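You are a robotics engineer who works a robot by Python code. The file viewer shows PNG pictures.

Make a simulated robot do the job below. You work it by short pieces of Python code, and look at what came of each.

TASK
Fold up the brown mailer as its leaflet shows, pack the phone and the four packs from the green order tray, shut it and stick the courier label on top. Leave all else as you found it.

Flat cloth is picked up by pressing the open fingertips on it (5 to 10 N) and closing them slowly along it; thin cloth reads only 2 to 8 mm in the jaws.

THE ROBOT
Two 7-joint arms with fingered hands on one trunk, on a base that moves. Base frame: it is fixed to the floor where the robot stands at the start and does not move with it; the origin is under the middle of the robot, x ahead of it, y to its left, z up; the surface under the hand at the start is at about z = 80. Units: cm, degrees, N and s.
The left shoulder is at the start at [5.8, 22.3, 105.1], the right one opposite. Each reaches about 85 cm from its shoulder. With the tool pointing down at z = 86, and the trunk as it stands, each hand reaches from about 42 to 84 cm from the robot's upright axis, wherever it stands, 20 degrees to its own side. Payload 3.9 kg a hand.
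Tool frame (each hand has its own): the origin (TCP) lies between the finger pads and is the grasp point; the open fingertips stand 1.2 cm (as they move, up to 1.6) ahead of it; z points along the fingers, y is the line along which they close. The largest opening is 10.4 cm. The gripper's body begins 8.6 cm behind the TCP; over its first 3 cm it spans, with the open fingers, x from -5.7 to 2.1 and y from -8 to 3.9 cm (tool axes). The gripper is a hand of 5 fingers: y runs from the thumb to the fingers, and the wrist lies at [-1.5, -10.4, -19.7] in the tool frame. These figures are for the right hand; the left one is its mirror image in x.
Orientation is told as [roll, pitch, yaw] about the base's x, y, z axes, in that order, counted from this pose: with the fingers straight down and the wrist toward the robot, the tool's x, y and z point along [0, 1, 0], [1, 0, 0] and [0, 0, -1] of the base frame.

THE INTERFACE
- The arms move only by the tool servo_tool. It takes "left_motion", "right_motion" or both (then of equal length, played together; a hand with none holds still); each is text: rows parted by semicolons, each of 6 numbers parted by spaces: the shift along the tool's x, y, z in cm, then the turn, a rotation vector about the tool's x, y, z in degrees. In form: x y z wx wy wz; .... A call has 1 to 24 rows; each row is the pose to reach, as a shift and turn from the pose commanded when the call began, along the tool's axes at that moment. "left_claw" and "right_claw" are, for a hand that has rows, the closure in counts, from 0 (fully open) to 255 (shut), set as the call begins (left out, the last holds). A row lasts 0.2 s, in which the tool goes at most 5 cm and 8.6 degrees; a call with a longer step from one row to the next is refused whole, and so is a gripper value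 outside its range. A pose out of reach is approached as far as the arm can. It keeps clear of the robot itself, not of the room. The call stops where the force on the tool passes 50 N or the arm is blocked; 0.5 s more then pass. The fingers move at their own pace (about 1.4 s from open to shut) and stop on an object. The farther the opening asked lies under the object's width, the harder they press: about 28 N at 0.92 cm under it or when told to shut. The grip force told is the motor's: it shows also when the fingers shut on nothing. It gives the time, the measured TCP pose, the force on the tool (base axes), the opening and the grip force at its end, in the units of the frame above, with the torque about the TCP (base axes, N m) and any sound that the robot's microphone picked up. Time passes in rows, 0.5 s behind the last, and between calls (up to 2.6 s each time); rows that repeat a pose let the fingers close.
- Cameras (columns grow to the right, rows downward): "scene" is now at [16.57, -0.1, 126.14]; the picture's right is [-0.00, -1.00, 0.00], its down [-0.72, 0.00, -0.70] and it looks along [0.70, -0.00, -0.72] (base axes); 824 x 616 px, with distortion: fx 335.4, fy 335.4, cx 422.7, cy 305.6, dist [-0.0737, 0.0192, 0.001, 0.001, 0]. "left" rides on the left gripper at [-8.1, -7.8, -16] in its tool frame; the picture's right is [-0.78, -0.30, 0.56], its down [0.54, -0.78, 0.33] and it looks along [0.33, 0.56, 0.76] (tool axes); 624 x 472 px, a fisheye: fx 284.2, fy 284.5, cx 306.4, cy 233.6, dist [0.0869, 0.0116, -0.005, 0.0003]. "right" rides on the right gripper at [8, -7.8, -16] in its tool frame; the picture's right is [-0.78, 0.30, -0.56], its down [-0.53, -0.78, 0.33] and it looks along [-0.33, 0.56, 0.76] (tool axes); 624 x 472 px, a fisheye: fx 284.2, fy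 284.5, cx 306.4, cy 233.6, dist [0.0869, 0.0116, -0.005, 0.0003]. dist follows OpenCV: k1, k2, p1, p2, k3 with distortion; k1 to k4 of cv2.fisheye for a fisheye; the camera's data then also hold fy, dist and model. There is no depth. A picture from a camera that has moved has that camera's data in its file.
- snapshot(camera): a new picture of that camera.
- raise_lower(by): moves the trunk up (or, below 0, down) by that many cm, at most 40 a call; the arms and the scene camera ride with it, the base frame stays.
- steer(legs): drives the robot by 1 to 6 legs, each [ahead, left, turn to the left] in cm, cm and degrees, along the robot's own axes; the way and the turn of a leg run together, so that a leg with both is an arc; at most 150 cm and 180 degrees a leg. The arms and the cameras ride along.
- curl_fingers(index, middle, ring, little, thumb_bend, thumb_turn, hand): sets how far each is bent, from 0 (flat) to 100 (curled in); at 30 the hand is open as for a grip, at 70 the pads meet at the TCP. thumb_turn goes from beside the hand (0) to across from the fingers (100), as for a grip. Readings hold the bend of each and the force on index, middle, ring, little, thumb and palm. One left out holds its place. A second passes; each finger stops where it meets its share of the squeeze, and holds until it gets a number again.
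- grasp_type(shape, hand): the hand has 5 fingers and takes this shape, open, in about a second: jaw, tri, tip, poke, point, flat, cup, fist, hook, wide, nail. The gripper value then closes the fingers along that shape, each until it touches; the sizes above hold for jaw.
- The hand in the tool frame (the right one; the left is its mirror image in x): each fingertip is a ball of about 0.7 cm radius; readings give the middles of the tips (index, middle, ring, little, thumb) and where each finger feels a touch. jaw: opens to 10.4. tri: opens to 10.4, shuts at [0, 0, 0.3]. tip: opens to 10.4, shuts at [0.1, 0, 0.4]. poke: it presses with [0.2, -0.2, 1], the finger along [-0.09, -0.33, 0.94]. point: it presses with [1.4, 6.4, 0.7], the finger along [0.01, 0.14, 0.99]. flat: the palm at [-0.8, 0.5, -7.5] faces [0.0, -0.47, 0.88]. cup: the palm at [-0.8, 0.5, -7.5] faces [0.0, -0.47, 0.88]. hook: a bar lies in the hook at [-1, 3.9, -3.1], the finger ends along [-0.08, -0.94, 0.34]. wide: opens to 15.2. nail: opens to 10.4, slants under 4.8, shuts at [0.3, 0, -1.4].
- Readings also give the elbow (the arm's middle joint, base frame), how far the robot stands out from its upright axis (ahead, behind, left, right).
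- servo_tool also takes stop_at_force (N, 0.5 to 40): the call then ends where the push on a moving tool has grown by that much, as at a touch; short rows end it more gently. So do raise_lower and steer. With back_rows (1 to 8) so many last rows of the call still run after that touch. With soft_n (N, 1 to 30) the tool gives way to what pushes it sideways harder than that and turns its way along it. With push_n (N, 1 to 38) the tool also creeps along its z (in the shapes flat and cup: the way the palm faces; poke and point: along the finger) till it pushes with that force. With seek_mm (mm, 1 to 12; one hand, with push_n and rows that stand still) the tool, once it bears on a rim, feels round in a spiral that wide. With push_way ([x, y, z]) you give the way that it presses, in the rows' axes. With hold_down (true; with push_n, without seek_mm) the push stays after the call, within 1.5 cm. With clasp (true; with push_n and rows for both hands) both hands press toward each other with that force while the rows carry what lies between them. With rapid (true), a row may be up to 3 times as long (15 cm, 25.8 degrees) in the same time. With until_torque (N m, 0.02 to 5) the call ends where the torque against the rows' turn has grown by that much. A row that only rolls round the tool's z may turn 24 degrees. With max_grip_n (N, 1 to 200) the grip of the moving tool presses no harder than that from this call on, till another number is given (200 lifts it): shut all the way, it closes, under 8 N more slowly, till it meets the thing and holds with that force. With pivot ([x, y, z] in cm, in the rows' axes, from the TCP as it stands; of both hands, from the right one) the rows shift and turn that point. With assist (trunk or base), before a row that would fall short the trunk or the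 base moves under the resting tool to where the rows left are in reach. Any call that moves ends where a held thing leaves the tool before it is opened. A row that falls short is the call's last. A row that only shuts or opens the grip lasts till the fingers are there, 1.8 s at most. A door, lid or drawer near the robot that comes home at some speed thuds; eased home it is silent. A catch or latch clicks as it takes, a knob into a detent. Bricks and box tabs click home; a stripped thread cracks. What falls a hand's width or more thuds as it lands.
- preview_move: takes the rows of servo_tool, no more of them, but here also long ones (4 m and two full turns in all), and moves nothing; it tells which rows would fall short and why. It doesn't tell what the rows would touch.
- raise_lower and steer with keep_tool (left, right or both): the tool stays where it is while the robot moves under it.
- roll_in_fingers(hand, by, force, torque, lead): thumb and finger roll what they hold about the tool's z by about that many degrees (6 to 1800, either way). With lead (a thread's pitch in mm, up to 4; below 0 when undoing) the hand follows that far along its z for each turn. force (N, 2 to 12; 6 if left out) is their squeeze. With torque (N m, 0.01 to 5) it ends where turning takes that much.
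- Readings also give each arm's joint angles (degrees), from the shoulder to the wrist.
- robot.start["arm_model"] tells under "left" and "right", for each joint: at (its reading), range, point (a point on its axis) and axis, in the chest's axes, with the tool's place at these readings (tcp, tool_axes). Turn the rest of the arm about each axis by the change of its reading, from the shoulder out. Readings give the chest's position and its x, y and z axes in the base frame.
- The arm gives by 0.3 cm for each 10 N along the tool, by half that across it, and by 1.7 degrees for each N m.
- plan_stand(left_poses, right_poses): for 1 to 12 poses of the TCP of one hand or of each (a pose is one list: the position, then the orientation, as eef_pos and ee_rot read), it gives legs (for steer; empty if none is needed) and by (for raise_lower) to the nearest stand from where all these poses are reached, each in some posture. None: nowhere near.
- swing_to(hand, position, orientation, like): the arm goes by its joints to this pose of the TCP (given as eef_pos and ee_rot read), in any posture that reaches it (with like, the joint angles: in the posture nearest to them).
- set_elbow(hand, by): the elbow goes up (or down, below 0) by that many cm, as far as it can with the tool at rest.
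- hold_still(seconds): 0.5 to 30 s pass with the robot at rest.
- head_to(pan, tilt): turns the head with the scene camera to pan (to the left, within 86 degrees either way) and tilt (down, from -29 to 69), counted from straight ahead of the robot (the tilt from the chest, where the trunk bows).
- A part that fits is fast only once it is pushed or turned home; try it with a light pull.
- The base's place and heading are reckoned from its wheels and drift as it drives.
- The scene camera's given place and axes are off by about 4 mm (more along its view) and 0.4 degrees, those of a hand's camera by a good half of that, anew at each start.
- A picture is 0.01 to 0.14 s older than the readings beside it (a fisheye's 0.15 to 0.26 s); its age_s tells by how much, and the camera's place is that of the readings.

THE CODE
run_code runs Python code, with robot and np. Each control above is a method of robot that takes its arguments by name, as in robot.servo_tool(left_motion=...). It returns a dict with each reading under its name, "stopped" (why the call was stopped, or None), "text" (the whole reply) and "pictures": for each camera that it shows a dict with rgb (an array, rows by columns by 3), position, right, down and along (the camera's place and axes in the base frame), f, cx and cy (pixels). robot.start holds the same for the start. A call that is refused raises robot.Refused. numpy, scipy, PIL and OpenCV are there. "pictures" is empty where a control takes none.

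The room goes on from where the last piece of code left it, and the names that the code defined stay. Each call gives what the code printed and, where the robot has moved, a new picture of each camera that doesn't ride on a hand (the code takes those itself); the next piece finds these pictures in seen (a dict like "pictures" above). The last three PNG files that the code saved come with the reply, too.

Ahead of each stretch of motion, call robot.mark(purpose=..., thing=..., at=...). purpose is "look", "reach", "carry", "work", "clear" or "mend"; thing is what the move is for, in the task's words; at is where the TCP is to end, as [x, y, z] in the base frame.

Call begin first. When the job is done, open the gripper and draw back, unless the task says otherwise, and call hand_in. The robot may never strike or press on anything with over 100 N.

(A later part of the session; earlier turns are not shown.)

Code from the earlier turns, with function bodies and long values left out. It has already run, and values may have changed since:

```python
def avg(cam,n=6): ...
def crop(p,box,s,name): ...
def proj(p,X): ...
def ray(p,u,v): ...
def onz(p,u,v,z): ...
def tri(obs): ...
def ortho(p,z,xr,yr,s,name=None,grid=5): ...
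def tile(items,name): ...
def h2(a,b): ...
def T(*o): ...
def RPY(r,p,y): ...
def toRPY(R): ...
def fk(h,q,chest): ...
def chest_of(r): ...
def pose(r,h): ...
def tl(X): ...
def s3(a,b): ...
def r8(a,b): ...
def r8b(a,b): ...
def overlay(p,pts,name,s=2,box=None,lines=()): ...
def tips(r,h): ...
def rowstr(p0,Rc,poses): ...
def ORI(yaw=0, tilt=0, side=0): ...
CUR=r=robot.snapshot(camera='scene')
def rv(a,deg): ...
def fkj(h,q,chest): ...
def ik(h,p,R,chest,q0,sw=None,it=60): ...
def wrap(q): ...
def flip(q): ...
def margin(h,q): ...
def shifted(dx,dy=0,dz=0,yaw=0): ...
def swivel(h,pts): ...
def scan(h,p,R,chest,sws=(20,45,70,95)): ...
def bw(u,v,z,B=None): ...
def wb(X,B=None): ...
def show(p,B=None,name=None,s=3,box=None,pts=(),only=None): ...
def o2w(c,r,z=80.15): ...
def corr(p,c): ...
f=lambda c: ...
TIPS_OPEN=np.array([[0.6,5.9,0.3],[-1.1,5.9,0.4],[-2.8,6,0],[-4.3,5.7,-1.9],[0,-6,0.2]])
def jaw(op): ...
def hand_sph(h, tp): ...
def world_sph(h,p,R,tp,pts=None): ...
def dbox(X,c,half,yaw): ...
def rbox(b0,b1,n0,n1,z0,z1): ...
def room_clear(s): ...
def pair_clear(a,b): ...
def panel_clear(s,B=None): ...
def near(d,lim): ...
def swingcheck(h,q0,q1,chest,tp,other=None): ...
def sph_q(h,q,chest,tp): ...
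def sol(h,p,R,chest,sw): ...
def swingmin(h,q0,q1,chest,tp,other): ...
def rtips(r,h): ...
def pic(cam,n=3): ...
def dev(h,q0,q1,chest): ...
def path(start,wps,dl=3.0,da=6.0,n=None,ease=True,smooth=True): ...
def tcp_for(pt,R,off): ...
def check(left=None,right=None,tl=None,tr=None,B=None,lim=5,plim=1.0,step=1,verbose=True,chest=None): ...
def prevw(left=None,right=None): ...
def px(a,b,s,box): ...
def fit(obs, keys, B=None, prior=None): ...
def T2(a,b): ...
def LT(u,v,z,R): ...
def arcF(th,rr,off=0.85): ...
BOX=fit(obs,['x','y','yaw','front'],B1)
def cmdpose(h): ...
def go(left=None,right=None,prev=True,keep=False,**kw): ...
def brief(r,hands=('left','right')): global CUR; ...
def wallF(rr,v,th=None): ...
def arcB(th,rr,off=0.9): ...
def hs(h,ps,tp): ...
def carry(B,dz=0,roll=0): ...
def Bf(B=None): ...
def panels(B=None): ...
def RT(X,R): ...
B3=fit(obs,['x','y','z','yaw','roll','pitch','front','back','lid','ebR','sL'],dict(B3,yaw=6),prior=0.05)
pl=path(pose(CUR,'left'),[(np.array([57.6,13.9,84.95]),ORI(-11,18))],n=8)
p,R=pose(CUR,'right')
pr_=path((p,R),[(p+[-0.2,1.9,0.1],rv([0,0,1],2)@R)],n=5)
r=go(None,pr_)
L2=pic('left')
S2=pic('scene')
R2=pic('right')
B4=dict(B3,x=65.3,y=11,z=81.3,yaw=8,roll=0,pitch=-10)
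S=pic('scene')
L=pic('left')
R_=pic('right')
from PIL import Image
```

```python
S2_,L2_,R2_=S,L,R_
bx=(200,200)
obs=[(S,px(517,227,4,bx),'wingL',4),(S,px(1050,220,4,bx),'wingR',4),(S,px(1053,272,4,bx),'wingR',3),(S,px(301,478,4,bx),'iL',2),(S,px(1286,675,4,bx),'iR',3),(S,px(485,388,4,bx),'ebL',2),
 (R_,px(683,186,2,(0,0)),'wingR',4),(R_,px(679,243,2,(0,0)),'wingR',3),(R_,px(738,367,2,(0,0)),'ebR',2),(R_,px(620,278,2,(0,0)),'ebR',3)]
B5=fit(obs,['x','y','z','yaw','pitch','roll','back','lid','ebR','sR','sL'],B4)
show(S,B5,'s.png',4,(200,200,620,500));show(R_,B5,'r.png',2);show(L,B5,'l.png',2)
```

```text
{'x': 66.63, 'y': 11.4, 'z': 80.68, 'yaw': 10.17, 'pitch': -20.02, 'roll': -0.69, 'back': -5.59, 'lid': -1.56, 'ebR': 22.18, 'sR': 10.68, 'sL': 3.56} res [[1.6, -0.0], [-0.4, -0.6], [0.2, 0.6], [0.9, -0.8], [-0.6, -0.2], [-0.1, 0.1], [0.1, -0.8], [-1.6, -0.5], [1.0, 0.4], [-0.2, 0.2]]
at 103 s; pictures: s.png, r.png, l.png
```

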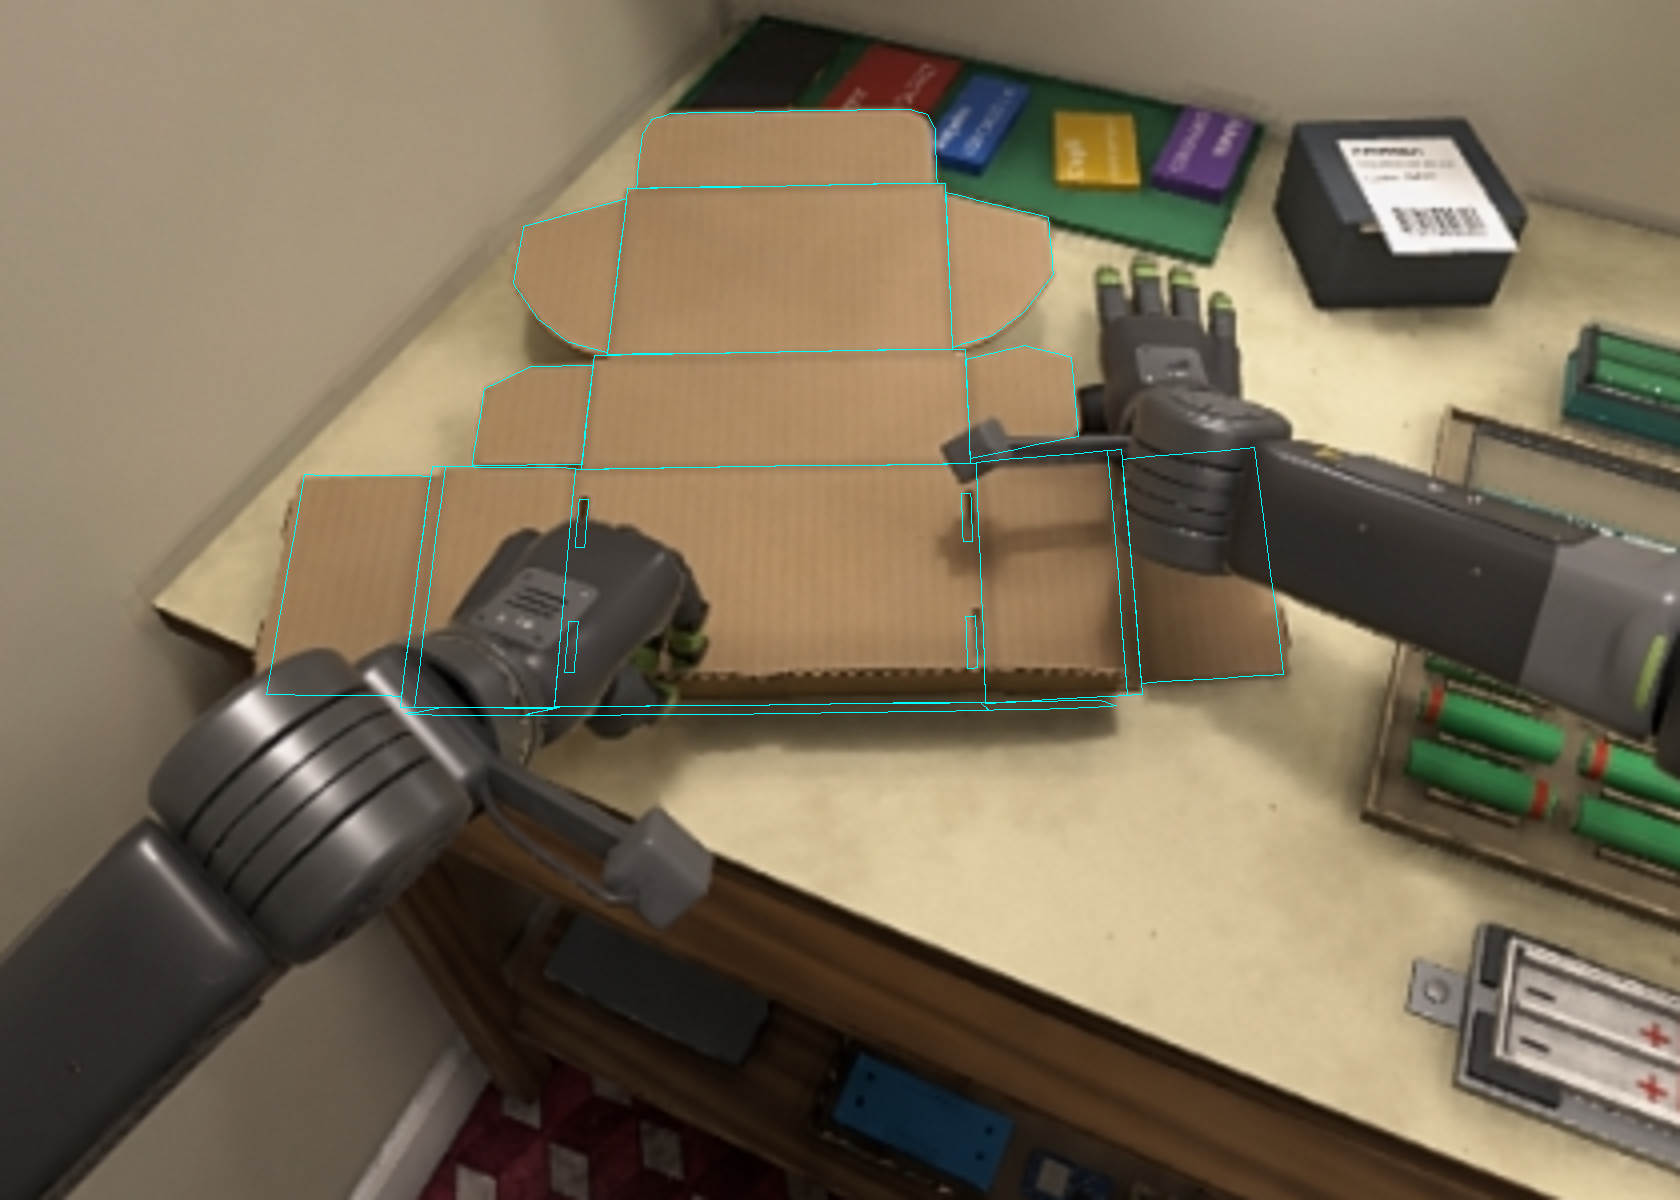

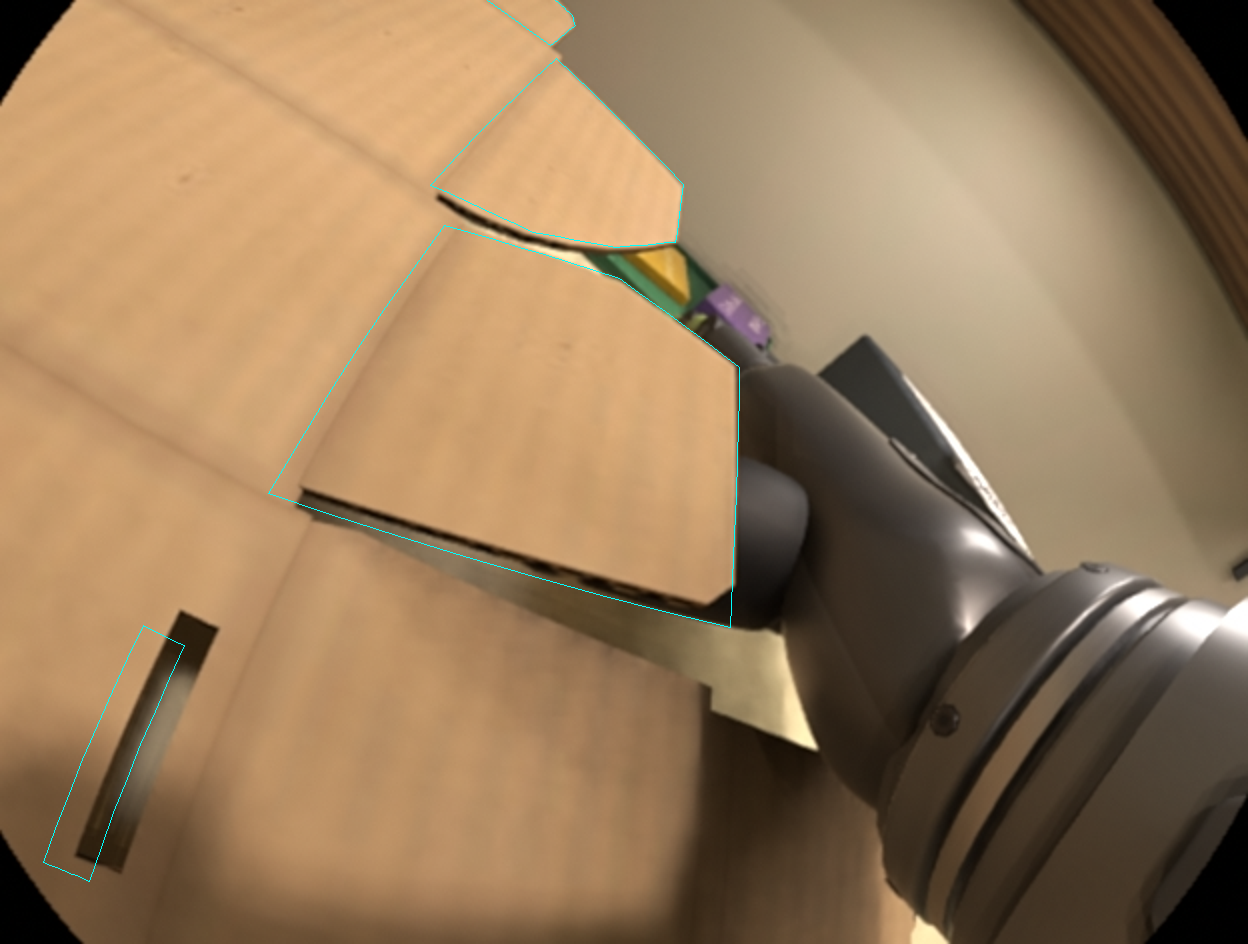

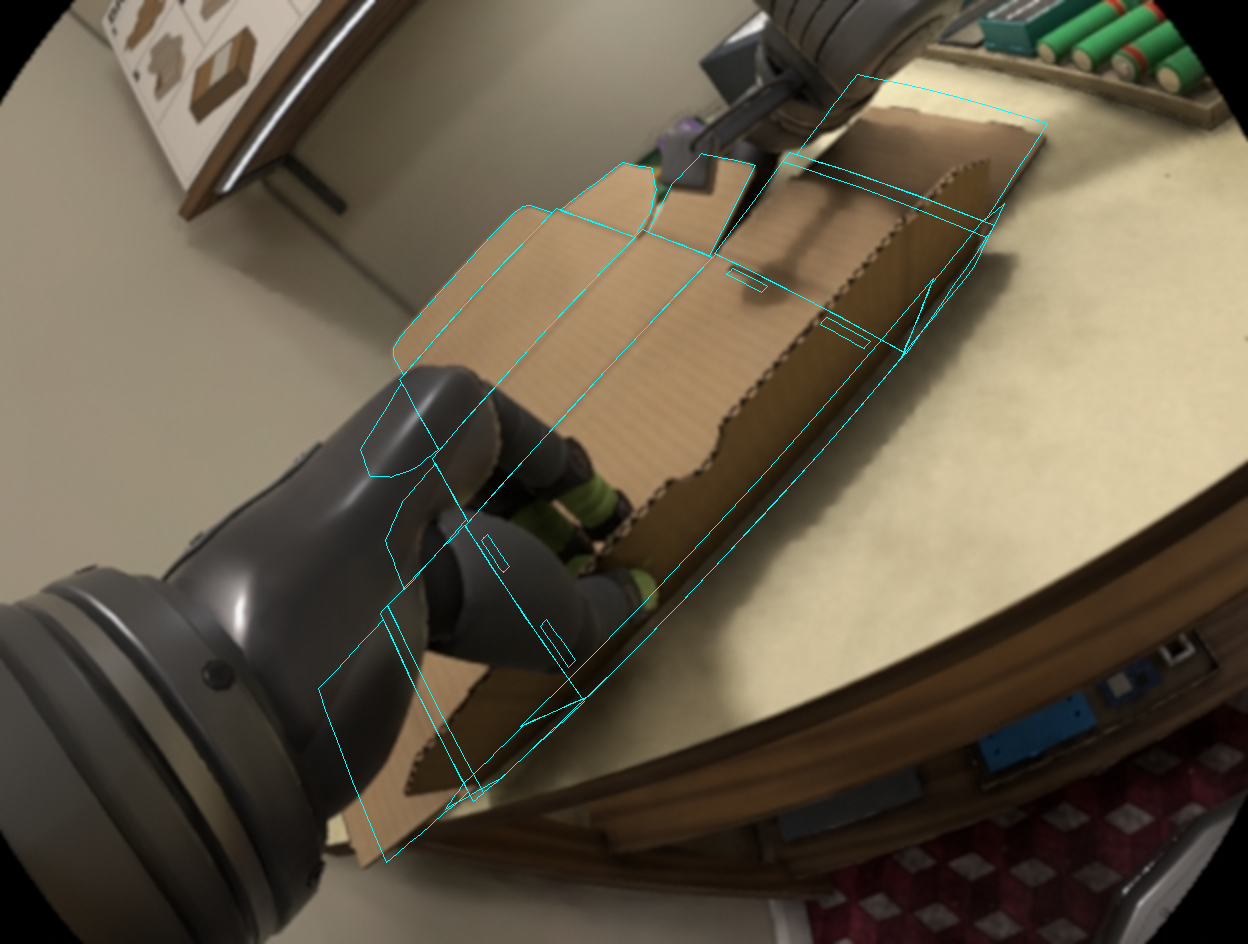

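```python
z0=(0,0)
obs2=obs+[(R_,px(181,612,2,z0),'slotR1',1),(R_,px(217,628,2,z0),'slotR1',2),(R_,px(77,855,2,z0),'slotR1',0),(R_,px(123,871,2,z0),'slotR1',3),(R_,px(302,487,2,z0),'ebR',0),(R_,px(711,688,2,z0),'pR',2),
(L,px(1046,137,2,z0),'iR',3),(L,px(868,107,2,z0),'iR',2),(L,px(365,866,2,z0),'iL',3),(L,px(989,160,2,z0),'efR',2),(L,px(408,793,2,z0),'efL',2),(L,px(746,272,2,z0),'slotR1',[0,1,2,3])]
B5=fit(obs2,['x','y','z','yaw','pitch','roll','back','lid','ebR','sR','sL','front'],B4)
show(S,B5,'s.png',4,(200,200,620,500));show(R_,B5,'r.png',2);show(L,B5,'l.png',2)
P=panels(B5);print(P['base'].round(1),P['back'].round(1),P['front'].round(1),P['flap'].round(1))
```

```text
{'x': 66.62, 'y': 11.04, 'z': 81.56, 'yaw': 11.28, 'pitch': -11.92, 'roll': 0.04, 'back': 3.03, 'lid': -1.62, 'ebR': 22.33, 'sR': -1.06, 'sL': 2.02, 'front': 71.43} res [[1.2, -0.8], [-0.7, -1.5], [0.2, -0.4], [1.8, -0.5], [0.3, -1.2], [0.3, -0.2], [-1.2, -1.7], [-2.6, -1.2], [-0.2, -0.3], [1.3, 0.7], [-0.6, -0.6], [1.8, 0.8], [-0.3, -1.0], [1.0, 0.0], [-3.3, 0.5], [3.2, 3.6], [-2.9, 1.5], [-1.7, 3.3], [-0.1, -2.0], [0.5, -0.9], [0.1, -0.1], [-0.5, -0.0]]
[[62.6 -0.8 80.2]
 [74.9  1.7 82.9]
 [70.7 22.8 82.9]
 [58.3 20.4 80.2]] [[74.8  2.  82.9]
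 [70.7 22.5 82.9]
 [77.7 23.9 84.8]
 [81.8  3.4 84.8]] [[62.5 -0.5 80.2]
 [58.4 20.1 80.2]
 [54.9 19.4 86.2]
 [59.  -1.2 86.2]] [[93.3  6.9 87.6]
 [89.7 25.1 87.6]
 [94.1 25.9 88.7]
 [95.3 25.7 89. ]
 [96.  24.6 89.1]
 [99.   9.7 89.1]
 [98.7  8.5 88.9]
 [97.7  7.8 88.7]]
at 103 s; pictures: s.png, r.png, l.png
```

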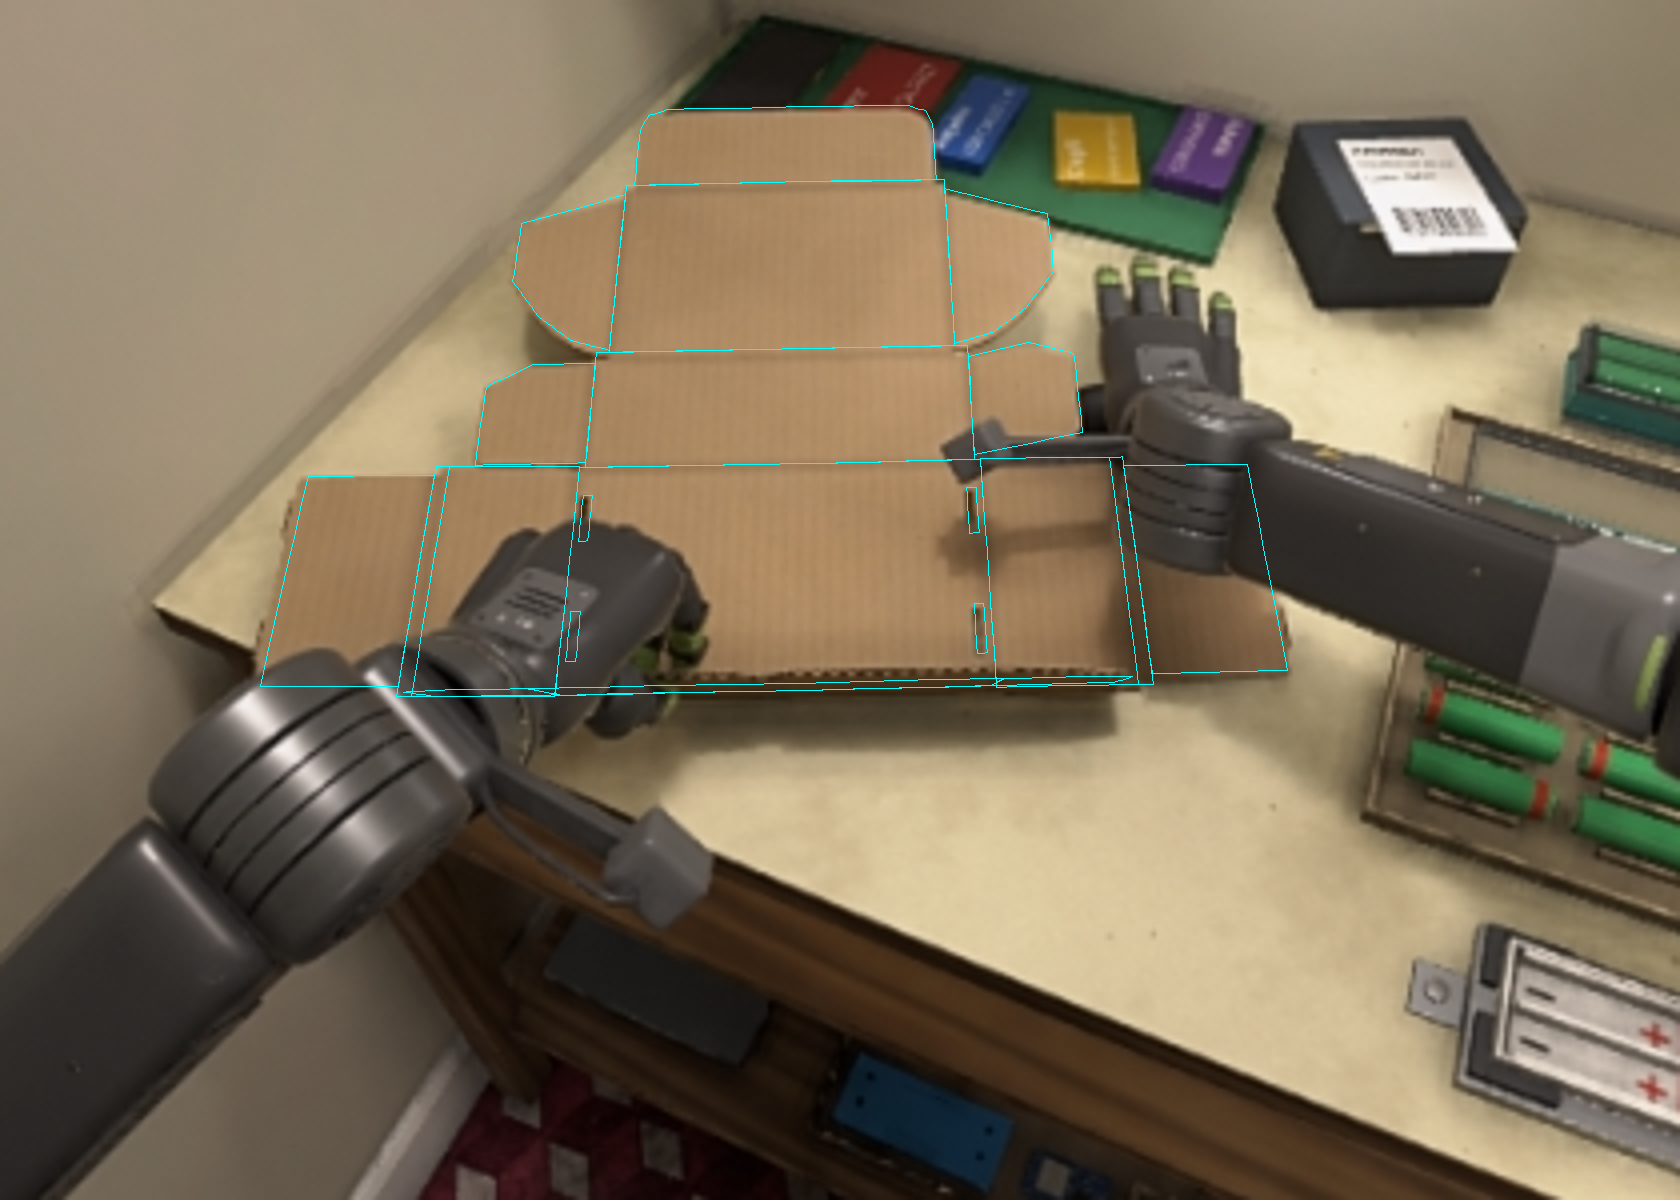

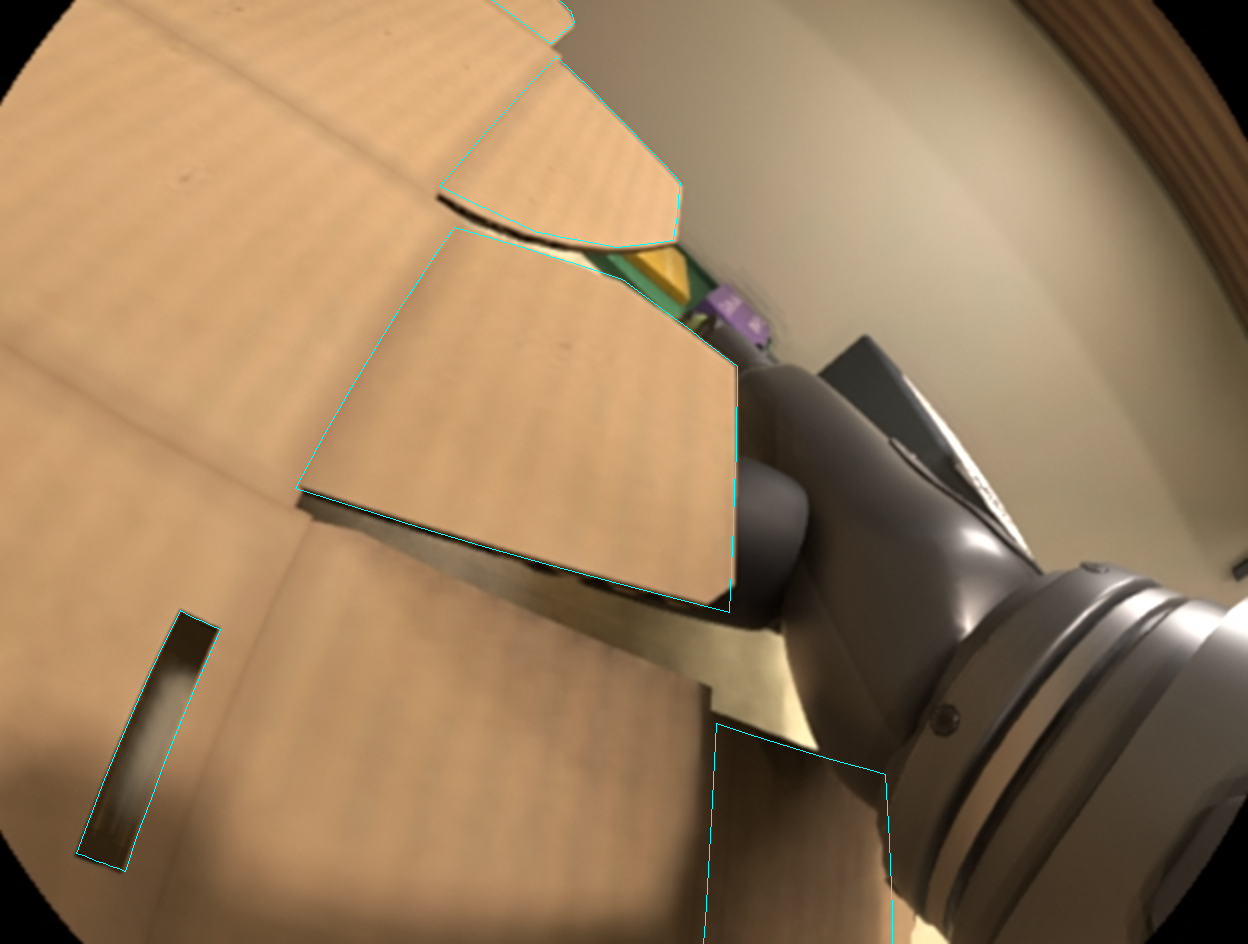

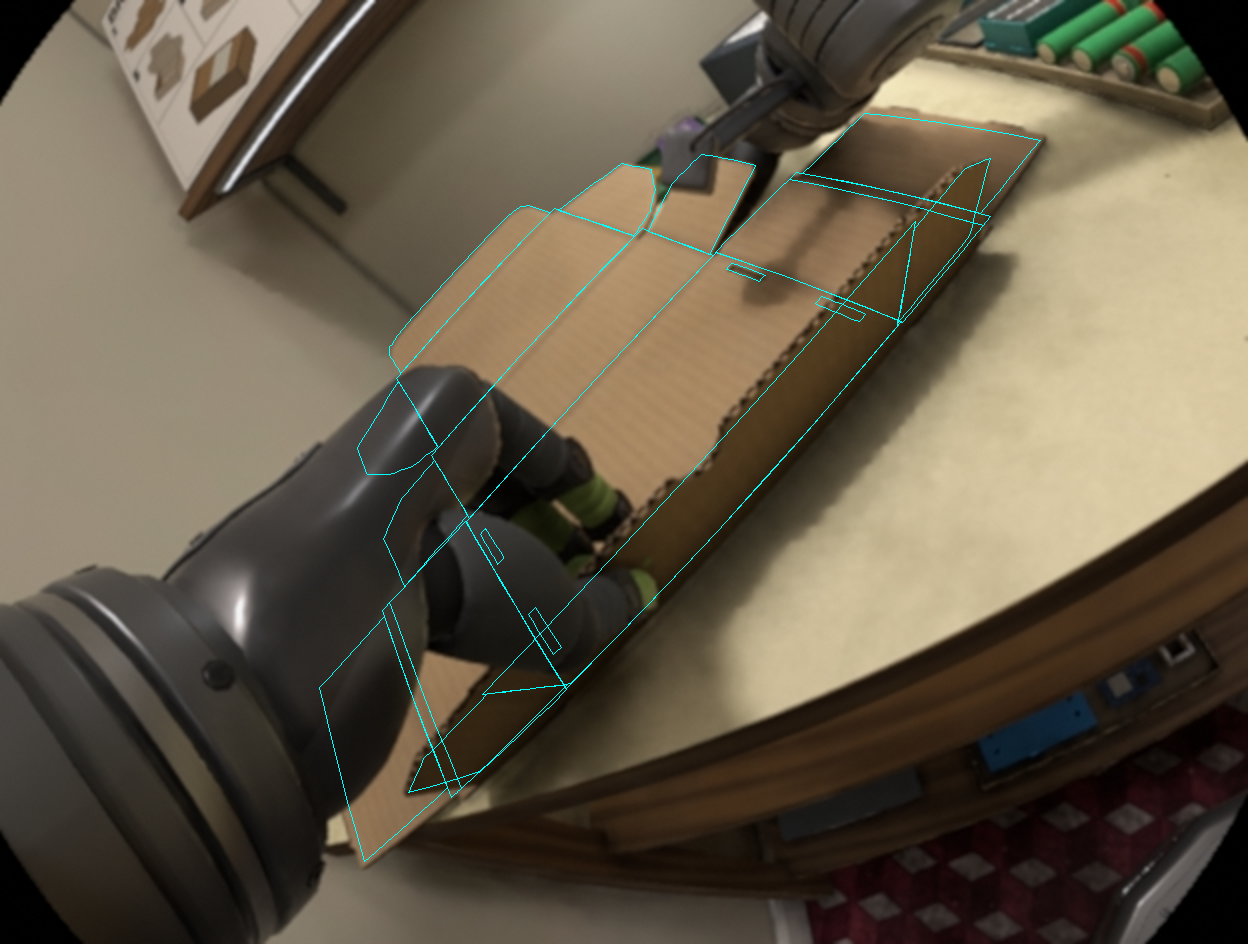

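```python
BOX=dict(B5,x=66.75,y=11.06,z=80.15,pitch=0,roll=0,back=25,ebR=30,sR=0,sL=0,lid=0)
RL=ORI(-8,-3,0)
tipL=np.array([0.25,5.9,0.35])
pL=tcp_for(bw(-2.6,4.0,0.9),RL,tipL);print(pL, wb(pL), [wb(pL+RL@(t*[-1,1,1])).round(1) for t in TIPS_OPEN])
p0,R0_=pose(CUR,'left')
Lp=path((p0,R0_),[(p0+[0,0,0.2],R0_),(pL+[0,0,1.6],ORI(-8,3,0)),(pL+[0,0,0.5],RL)],dl=1.2,da=4)
check(left=Lp,tl=TIPS_OPEN,B=BOX)
B135=dict(BOX,back=133,ebR=0)
s=hs('left',(pL,RL),TIPS_OPEN);print(near(panel_clear(s,B135),2))
```

```text
[57.56658037 15.04404167 81.55830248] [-8.22672966  5.703394    1.55830248] [array([-2.9,  3.2,  0.9]), array([-2.3,  4.8,  0.9]), array([-1.6,  6.4,  1.2]), array([-1.3,  7.8,  3.2]), array([-13.9,   7.7,   1.7])]
0  l:[57.6 14.  84.8] {'table': 2.4}{} pair 10.0
1  l:[57.6 14.1 84.6] {'table': 2.6}{} pair 10.3
2  l:[57.6 14.5 84.2] {'table': 2.6}{} pair 10.9
3  l:[57.6 14.9 83.6] {'table': 2.6}{} pair 11.5
4  l:[57.6 15.  83. ] {'table': 2.2}{} pair 11.7
5  l:[57.6 15.  82.5] {'table': 1.3}{} pair 11.8
6  l:[57.6 15.  82.1] {'table': 0.7}{'base': (0.4, 7)} pair 11.9
{'base': (-0.1, 7), 'front': (1.7, 6), 'lid': (0.2, 42), 'flap': (-0.7, 46), 'wingL': (0.4, 42)}
at 103 s; pictures: none, as the robot has not moved
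```

```python
robot.mark(purpose='work',thing='brown mailer (hold the base down)',at=pL.round(1).tolist())
r=go(left=Lp,keep=True,left_claw=0)
pp=pose(CUR,'left')
r=go(left=[pp]*5,keep=True,prev=False,push_n=24,hold_down=True,push_way=list(pp[1].T@[0,0,-1]))
brief(r,['right'])
S=pic('scene');L=pic('left');R_=pic('right')
show(S,BOX,'s.png',4,(200,200,620,500));show(R_,BOX,'r.png',2);show(L,BOX,'l.png',2)
```

```text
t 104.5 stopped: None
left [57.67, 15.2, 82.25] [0.6, 2.2, -8.3] F [-5.7, 1.9, 12.6] op 9.37 g 0.0 ff [0.0, 13.4, 0.0, 0.0, 0.1, 0.0] q [29, 28, -34, 119, 24, -90, 29] sw 39 {'table': 1.0}
  > left_touch: [-, [1.6, 5.73, 1.07], -, -, -]
  > right_touch: [-, -, -, -, [8.71, -2.77, -8.39]]
t 106.3 stopped: None
left [57.81, 15.24, 81.95] [0.8, 0.0, -7.9] F [-7.2, 2.88, 19.56] op 9.56 g 0.1 ff [0.0, 23.4, 0.0, 0.0, 0.2, 0.0] q [28, 28, -35, 119, 22, -87, 29] sw 39 {'table': 0.9}
  > left_touch: [-, [1.48, 6.27, 1.13], -, -, -]
  > right_touch: [-, -, -, -, [8.22, -2.99, -8.21]]
t 106.3 stopped: None
right [83.85, -6.49, 76.79] [-1.6, -21.1, 5.0] F [3.16, -1.94, -4.23] op 14.5 g 4.5 ff [0.1, 0.0, 0.0, 0.0, 8.5, 0.1] q [66, 22, -87, 68, 7, -50, 83] sw 82 {'table': 1.2}
  > left_touch: [-, [1.48, 6.27, 1.13], -, -, -]
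  > right_touch: [-, -, -, -, [8.22, -2.99, -8.21]]
at 109 s; pictures: scene, s.png, r.png, l.png
```

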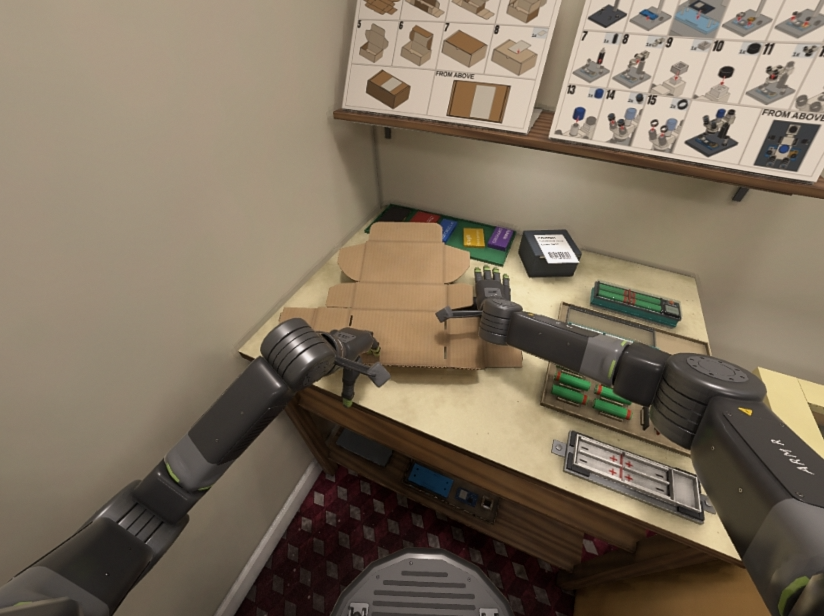

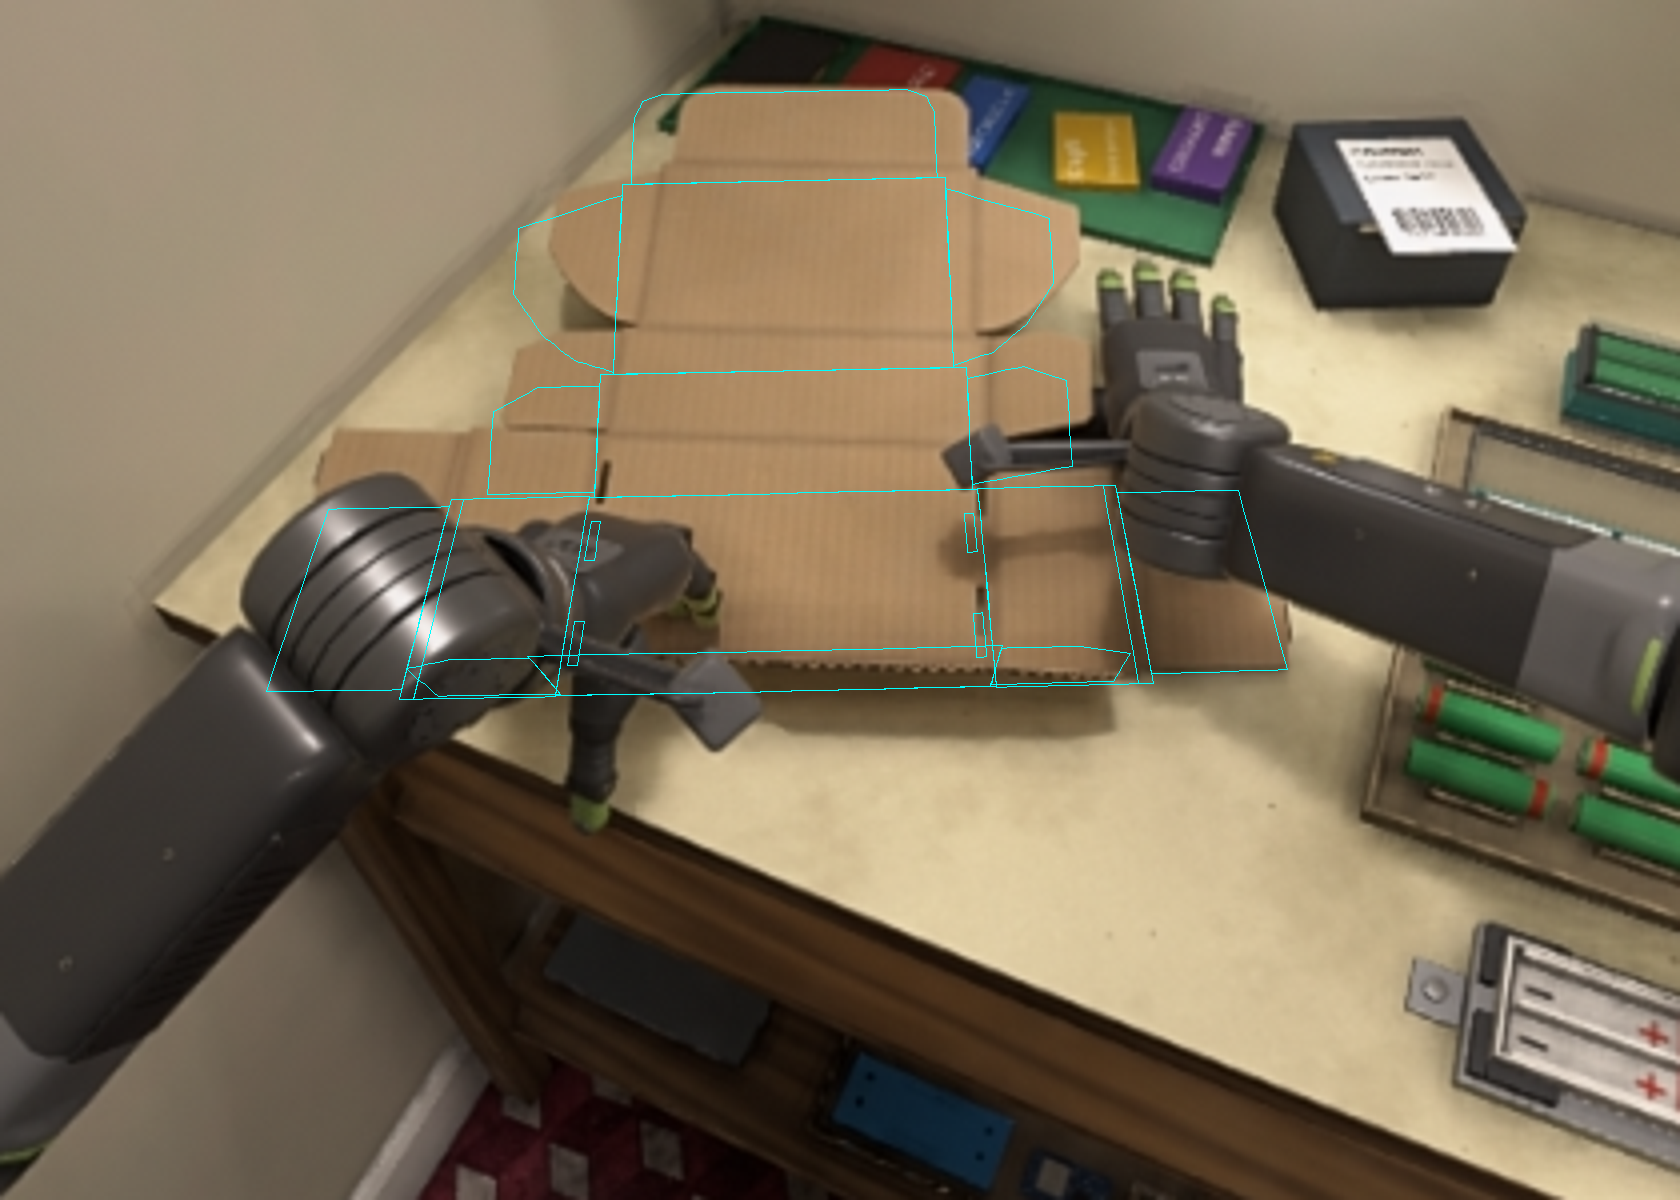

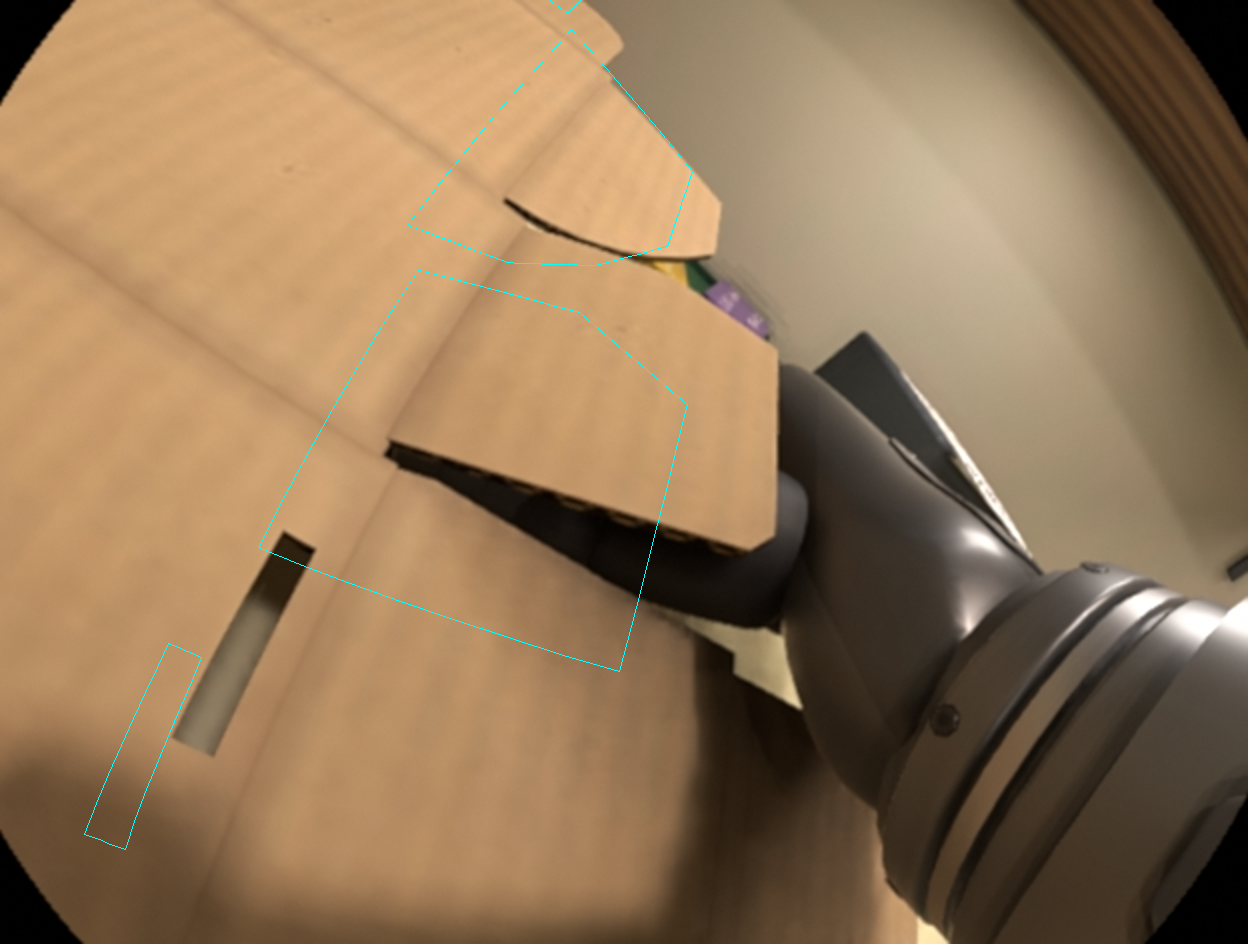

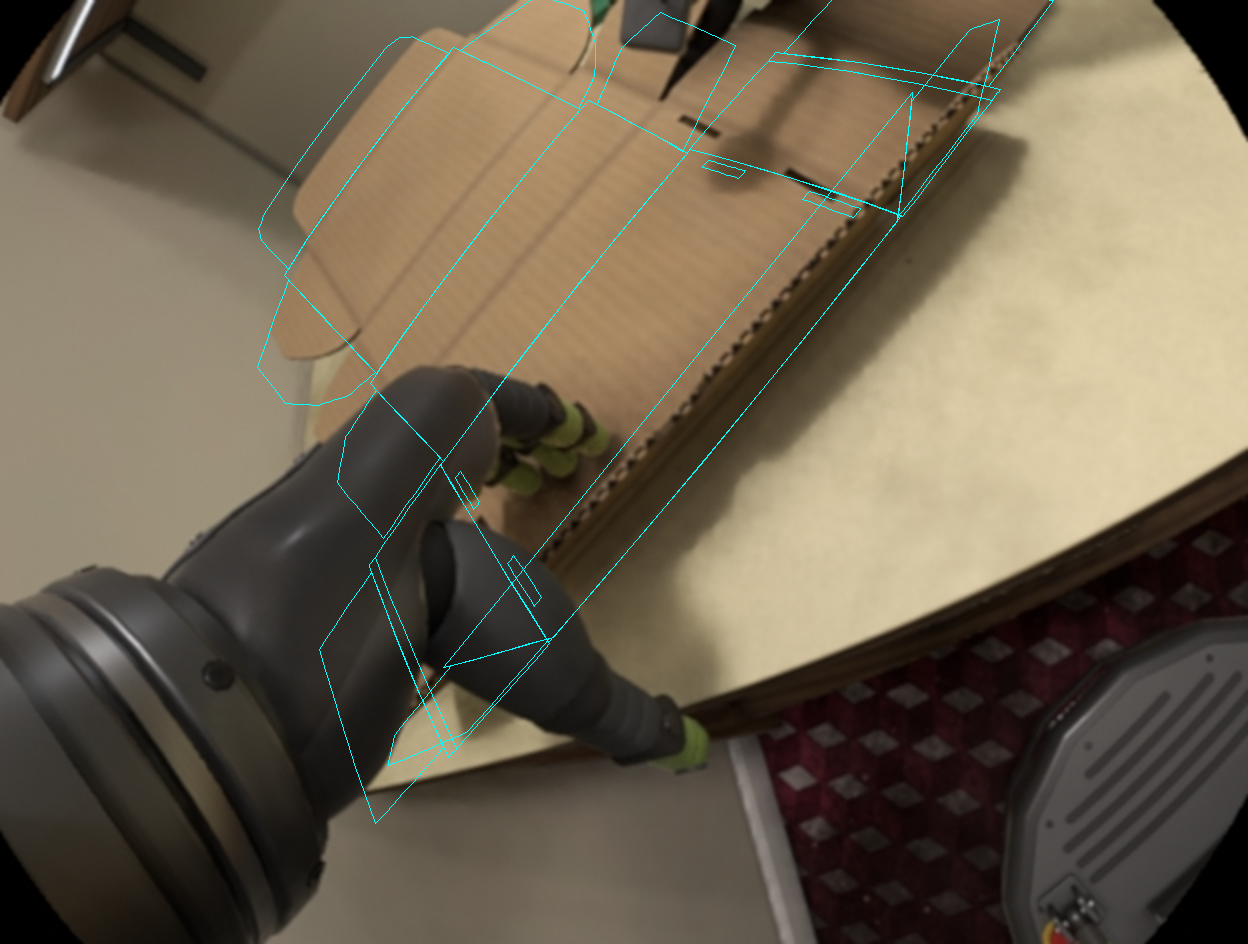

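```python
obs=[(S,px(557,207,4,bx),'wingL',4),(S,px(1079,208,4,bx),'wingR',4),(S,px(1080,260,4,bx),'wingR',3),(S,px(333,431,4,bx),'iL',2),(S,px(1287,677,4,bx),'iR',3),(S,px(516,350,4,bx),'ebL',2),(S,px(603,482,4,bx),'slotL1',[0,1,2,3]),
 (R_,px(720,204,2,z0),'wingR',4),(R_,px(716,255,2,z0),'wingR',3),(R_,px(778,349,2,z0),'ebR',2),
 (R_,px(283,532,2,z0),'slotR1',1),(R_,px(315,549,2,z0),'slotR1',2),(R_,px(173,737,2,z0),'slotR1',0),(R_,px(214,756,2,z0),'slotR1',3),(R_,px(391,440,2,z0),'ebR',0),(R_,px(734,651,2,z0),'pR',2),
 (L,px(700,126,2,z0),'slotR1',[0,1,2,3])]
B6=fit(obs,['x','y','z','yaw','pitch','roll','back','lid','ebR','sR','sL'],dict(B5,x=69))
show(S,B6,'s.png',4,(200,200,620,500));show(L,B6,'l.png',2)
P=panels(B6);print(P['base'].round(1),P['iL'].round(1),P['iR'].round(1))
print([wb(t,B6).round(1) for t in tips(CUR,'left')],[wb(t,B6).round(1) for t in tips(CUR,'right')])
p,Rr=pose(CUR,'right');print(wb(p+Rr@[8.22,-2.99,-8.21],B6))
```

```text
{'x': 68.73, 'y': 10.95, 'z': 80.94, 'yaw': 7.44, 'pitch': -16.11, 'roll': -0.61, 'back': -0.91, 'lid': -2.17, 'ebR': 24.42, 'sR': -3.88, 'sL': 5.4} res [[1.5, -2.0], [-0.5, -0.6], [-0.1, 0.3], [1.9, -1.1], [-2.0, -0.6], [0.8, 1.1], [1.0, 1.0], [-1.6, -1.7], [-2.1, -1.5], [0.6, 0.4], [-0.4, -0.2], [1.0, 0.9], [0.7, -0.5], [1.2, -0.3], [-2.1, -2.8], [1.1, 5.2], [-0.3, 1.4]]
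[[64.  -0.6 79.3]
 [76.2  1.1 82.8]
 [73.5 22.5 82.6]
 [61.2 20.8 79. ]] [[60.5 28.5 79.8]
 [71.8 30.  83.1]
 [70.8 36.7 83.6]
 [59.4 35.2 80.3]] [[ 65.6  -8.1  79. ]
 [ 76.9  -6.6  82.3]
 [ 77.9 -13.3  81.9]
 [ 66.6 -14.8  78.6]]
[array([-4.8,  3.6,  1.6]), array([-4.1,  5.1,  1.7]), array([-3.7,  6.8,  2. ]), array([-3.6,  8.2,  3.9]), array([-16.1,   7.2,   1.8])] [array([ 21. , -18.3,   2.5]), array([ 21.9, -20.7,   2.5]), array([ 20.7, -22.7,   2.7]), array([ 18.2, -24.8,   3. ]), array([ 8.4, -8.4,  1.9])]
[  7.43781569 -10.57163466   3.15604408]
at 109 s; pictures: s.png, l.png
```

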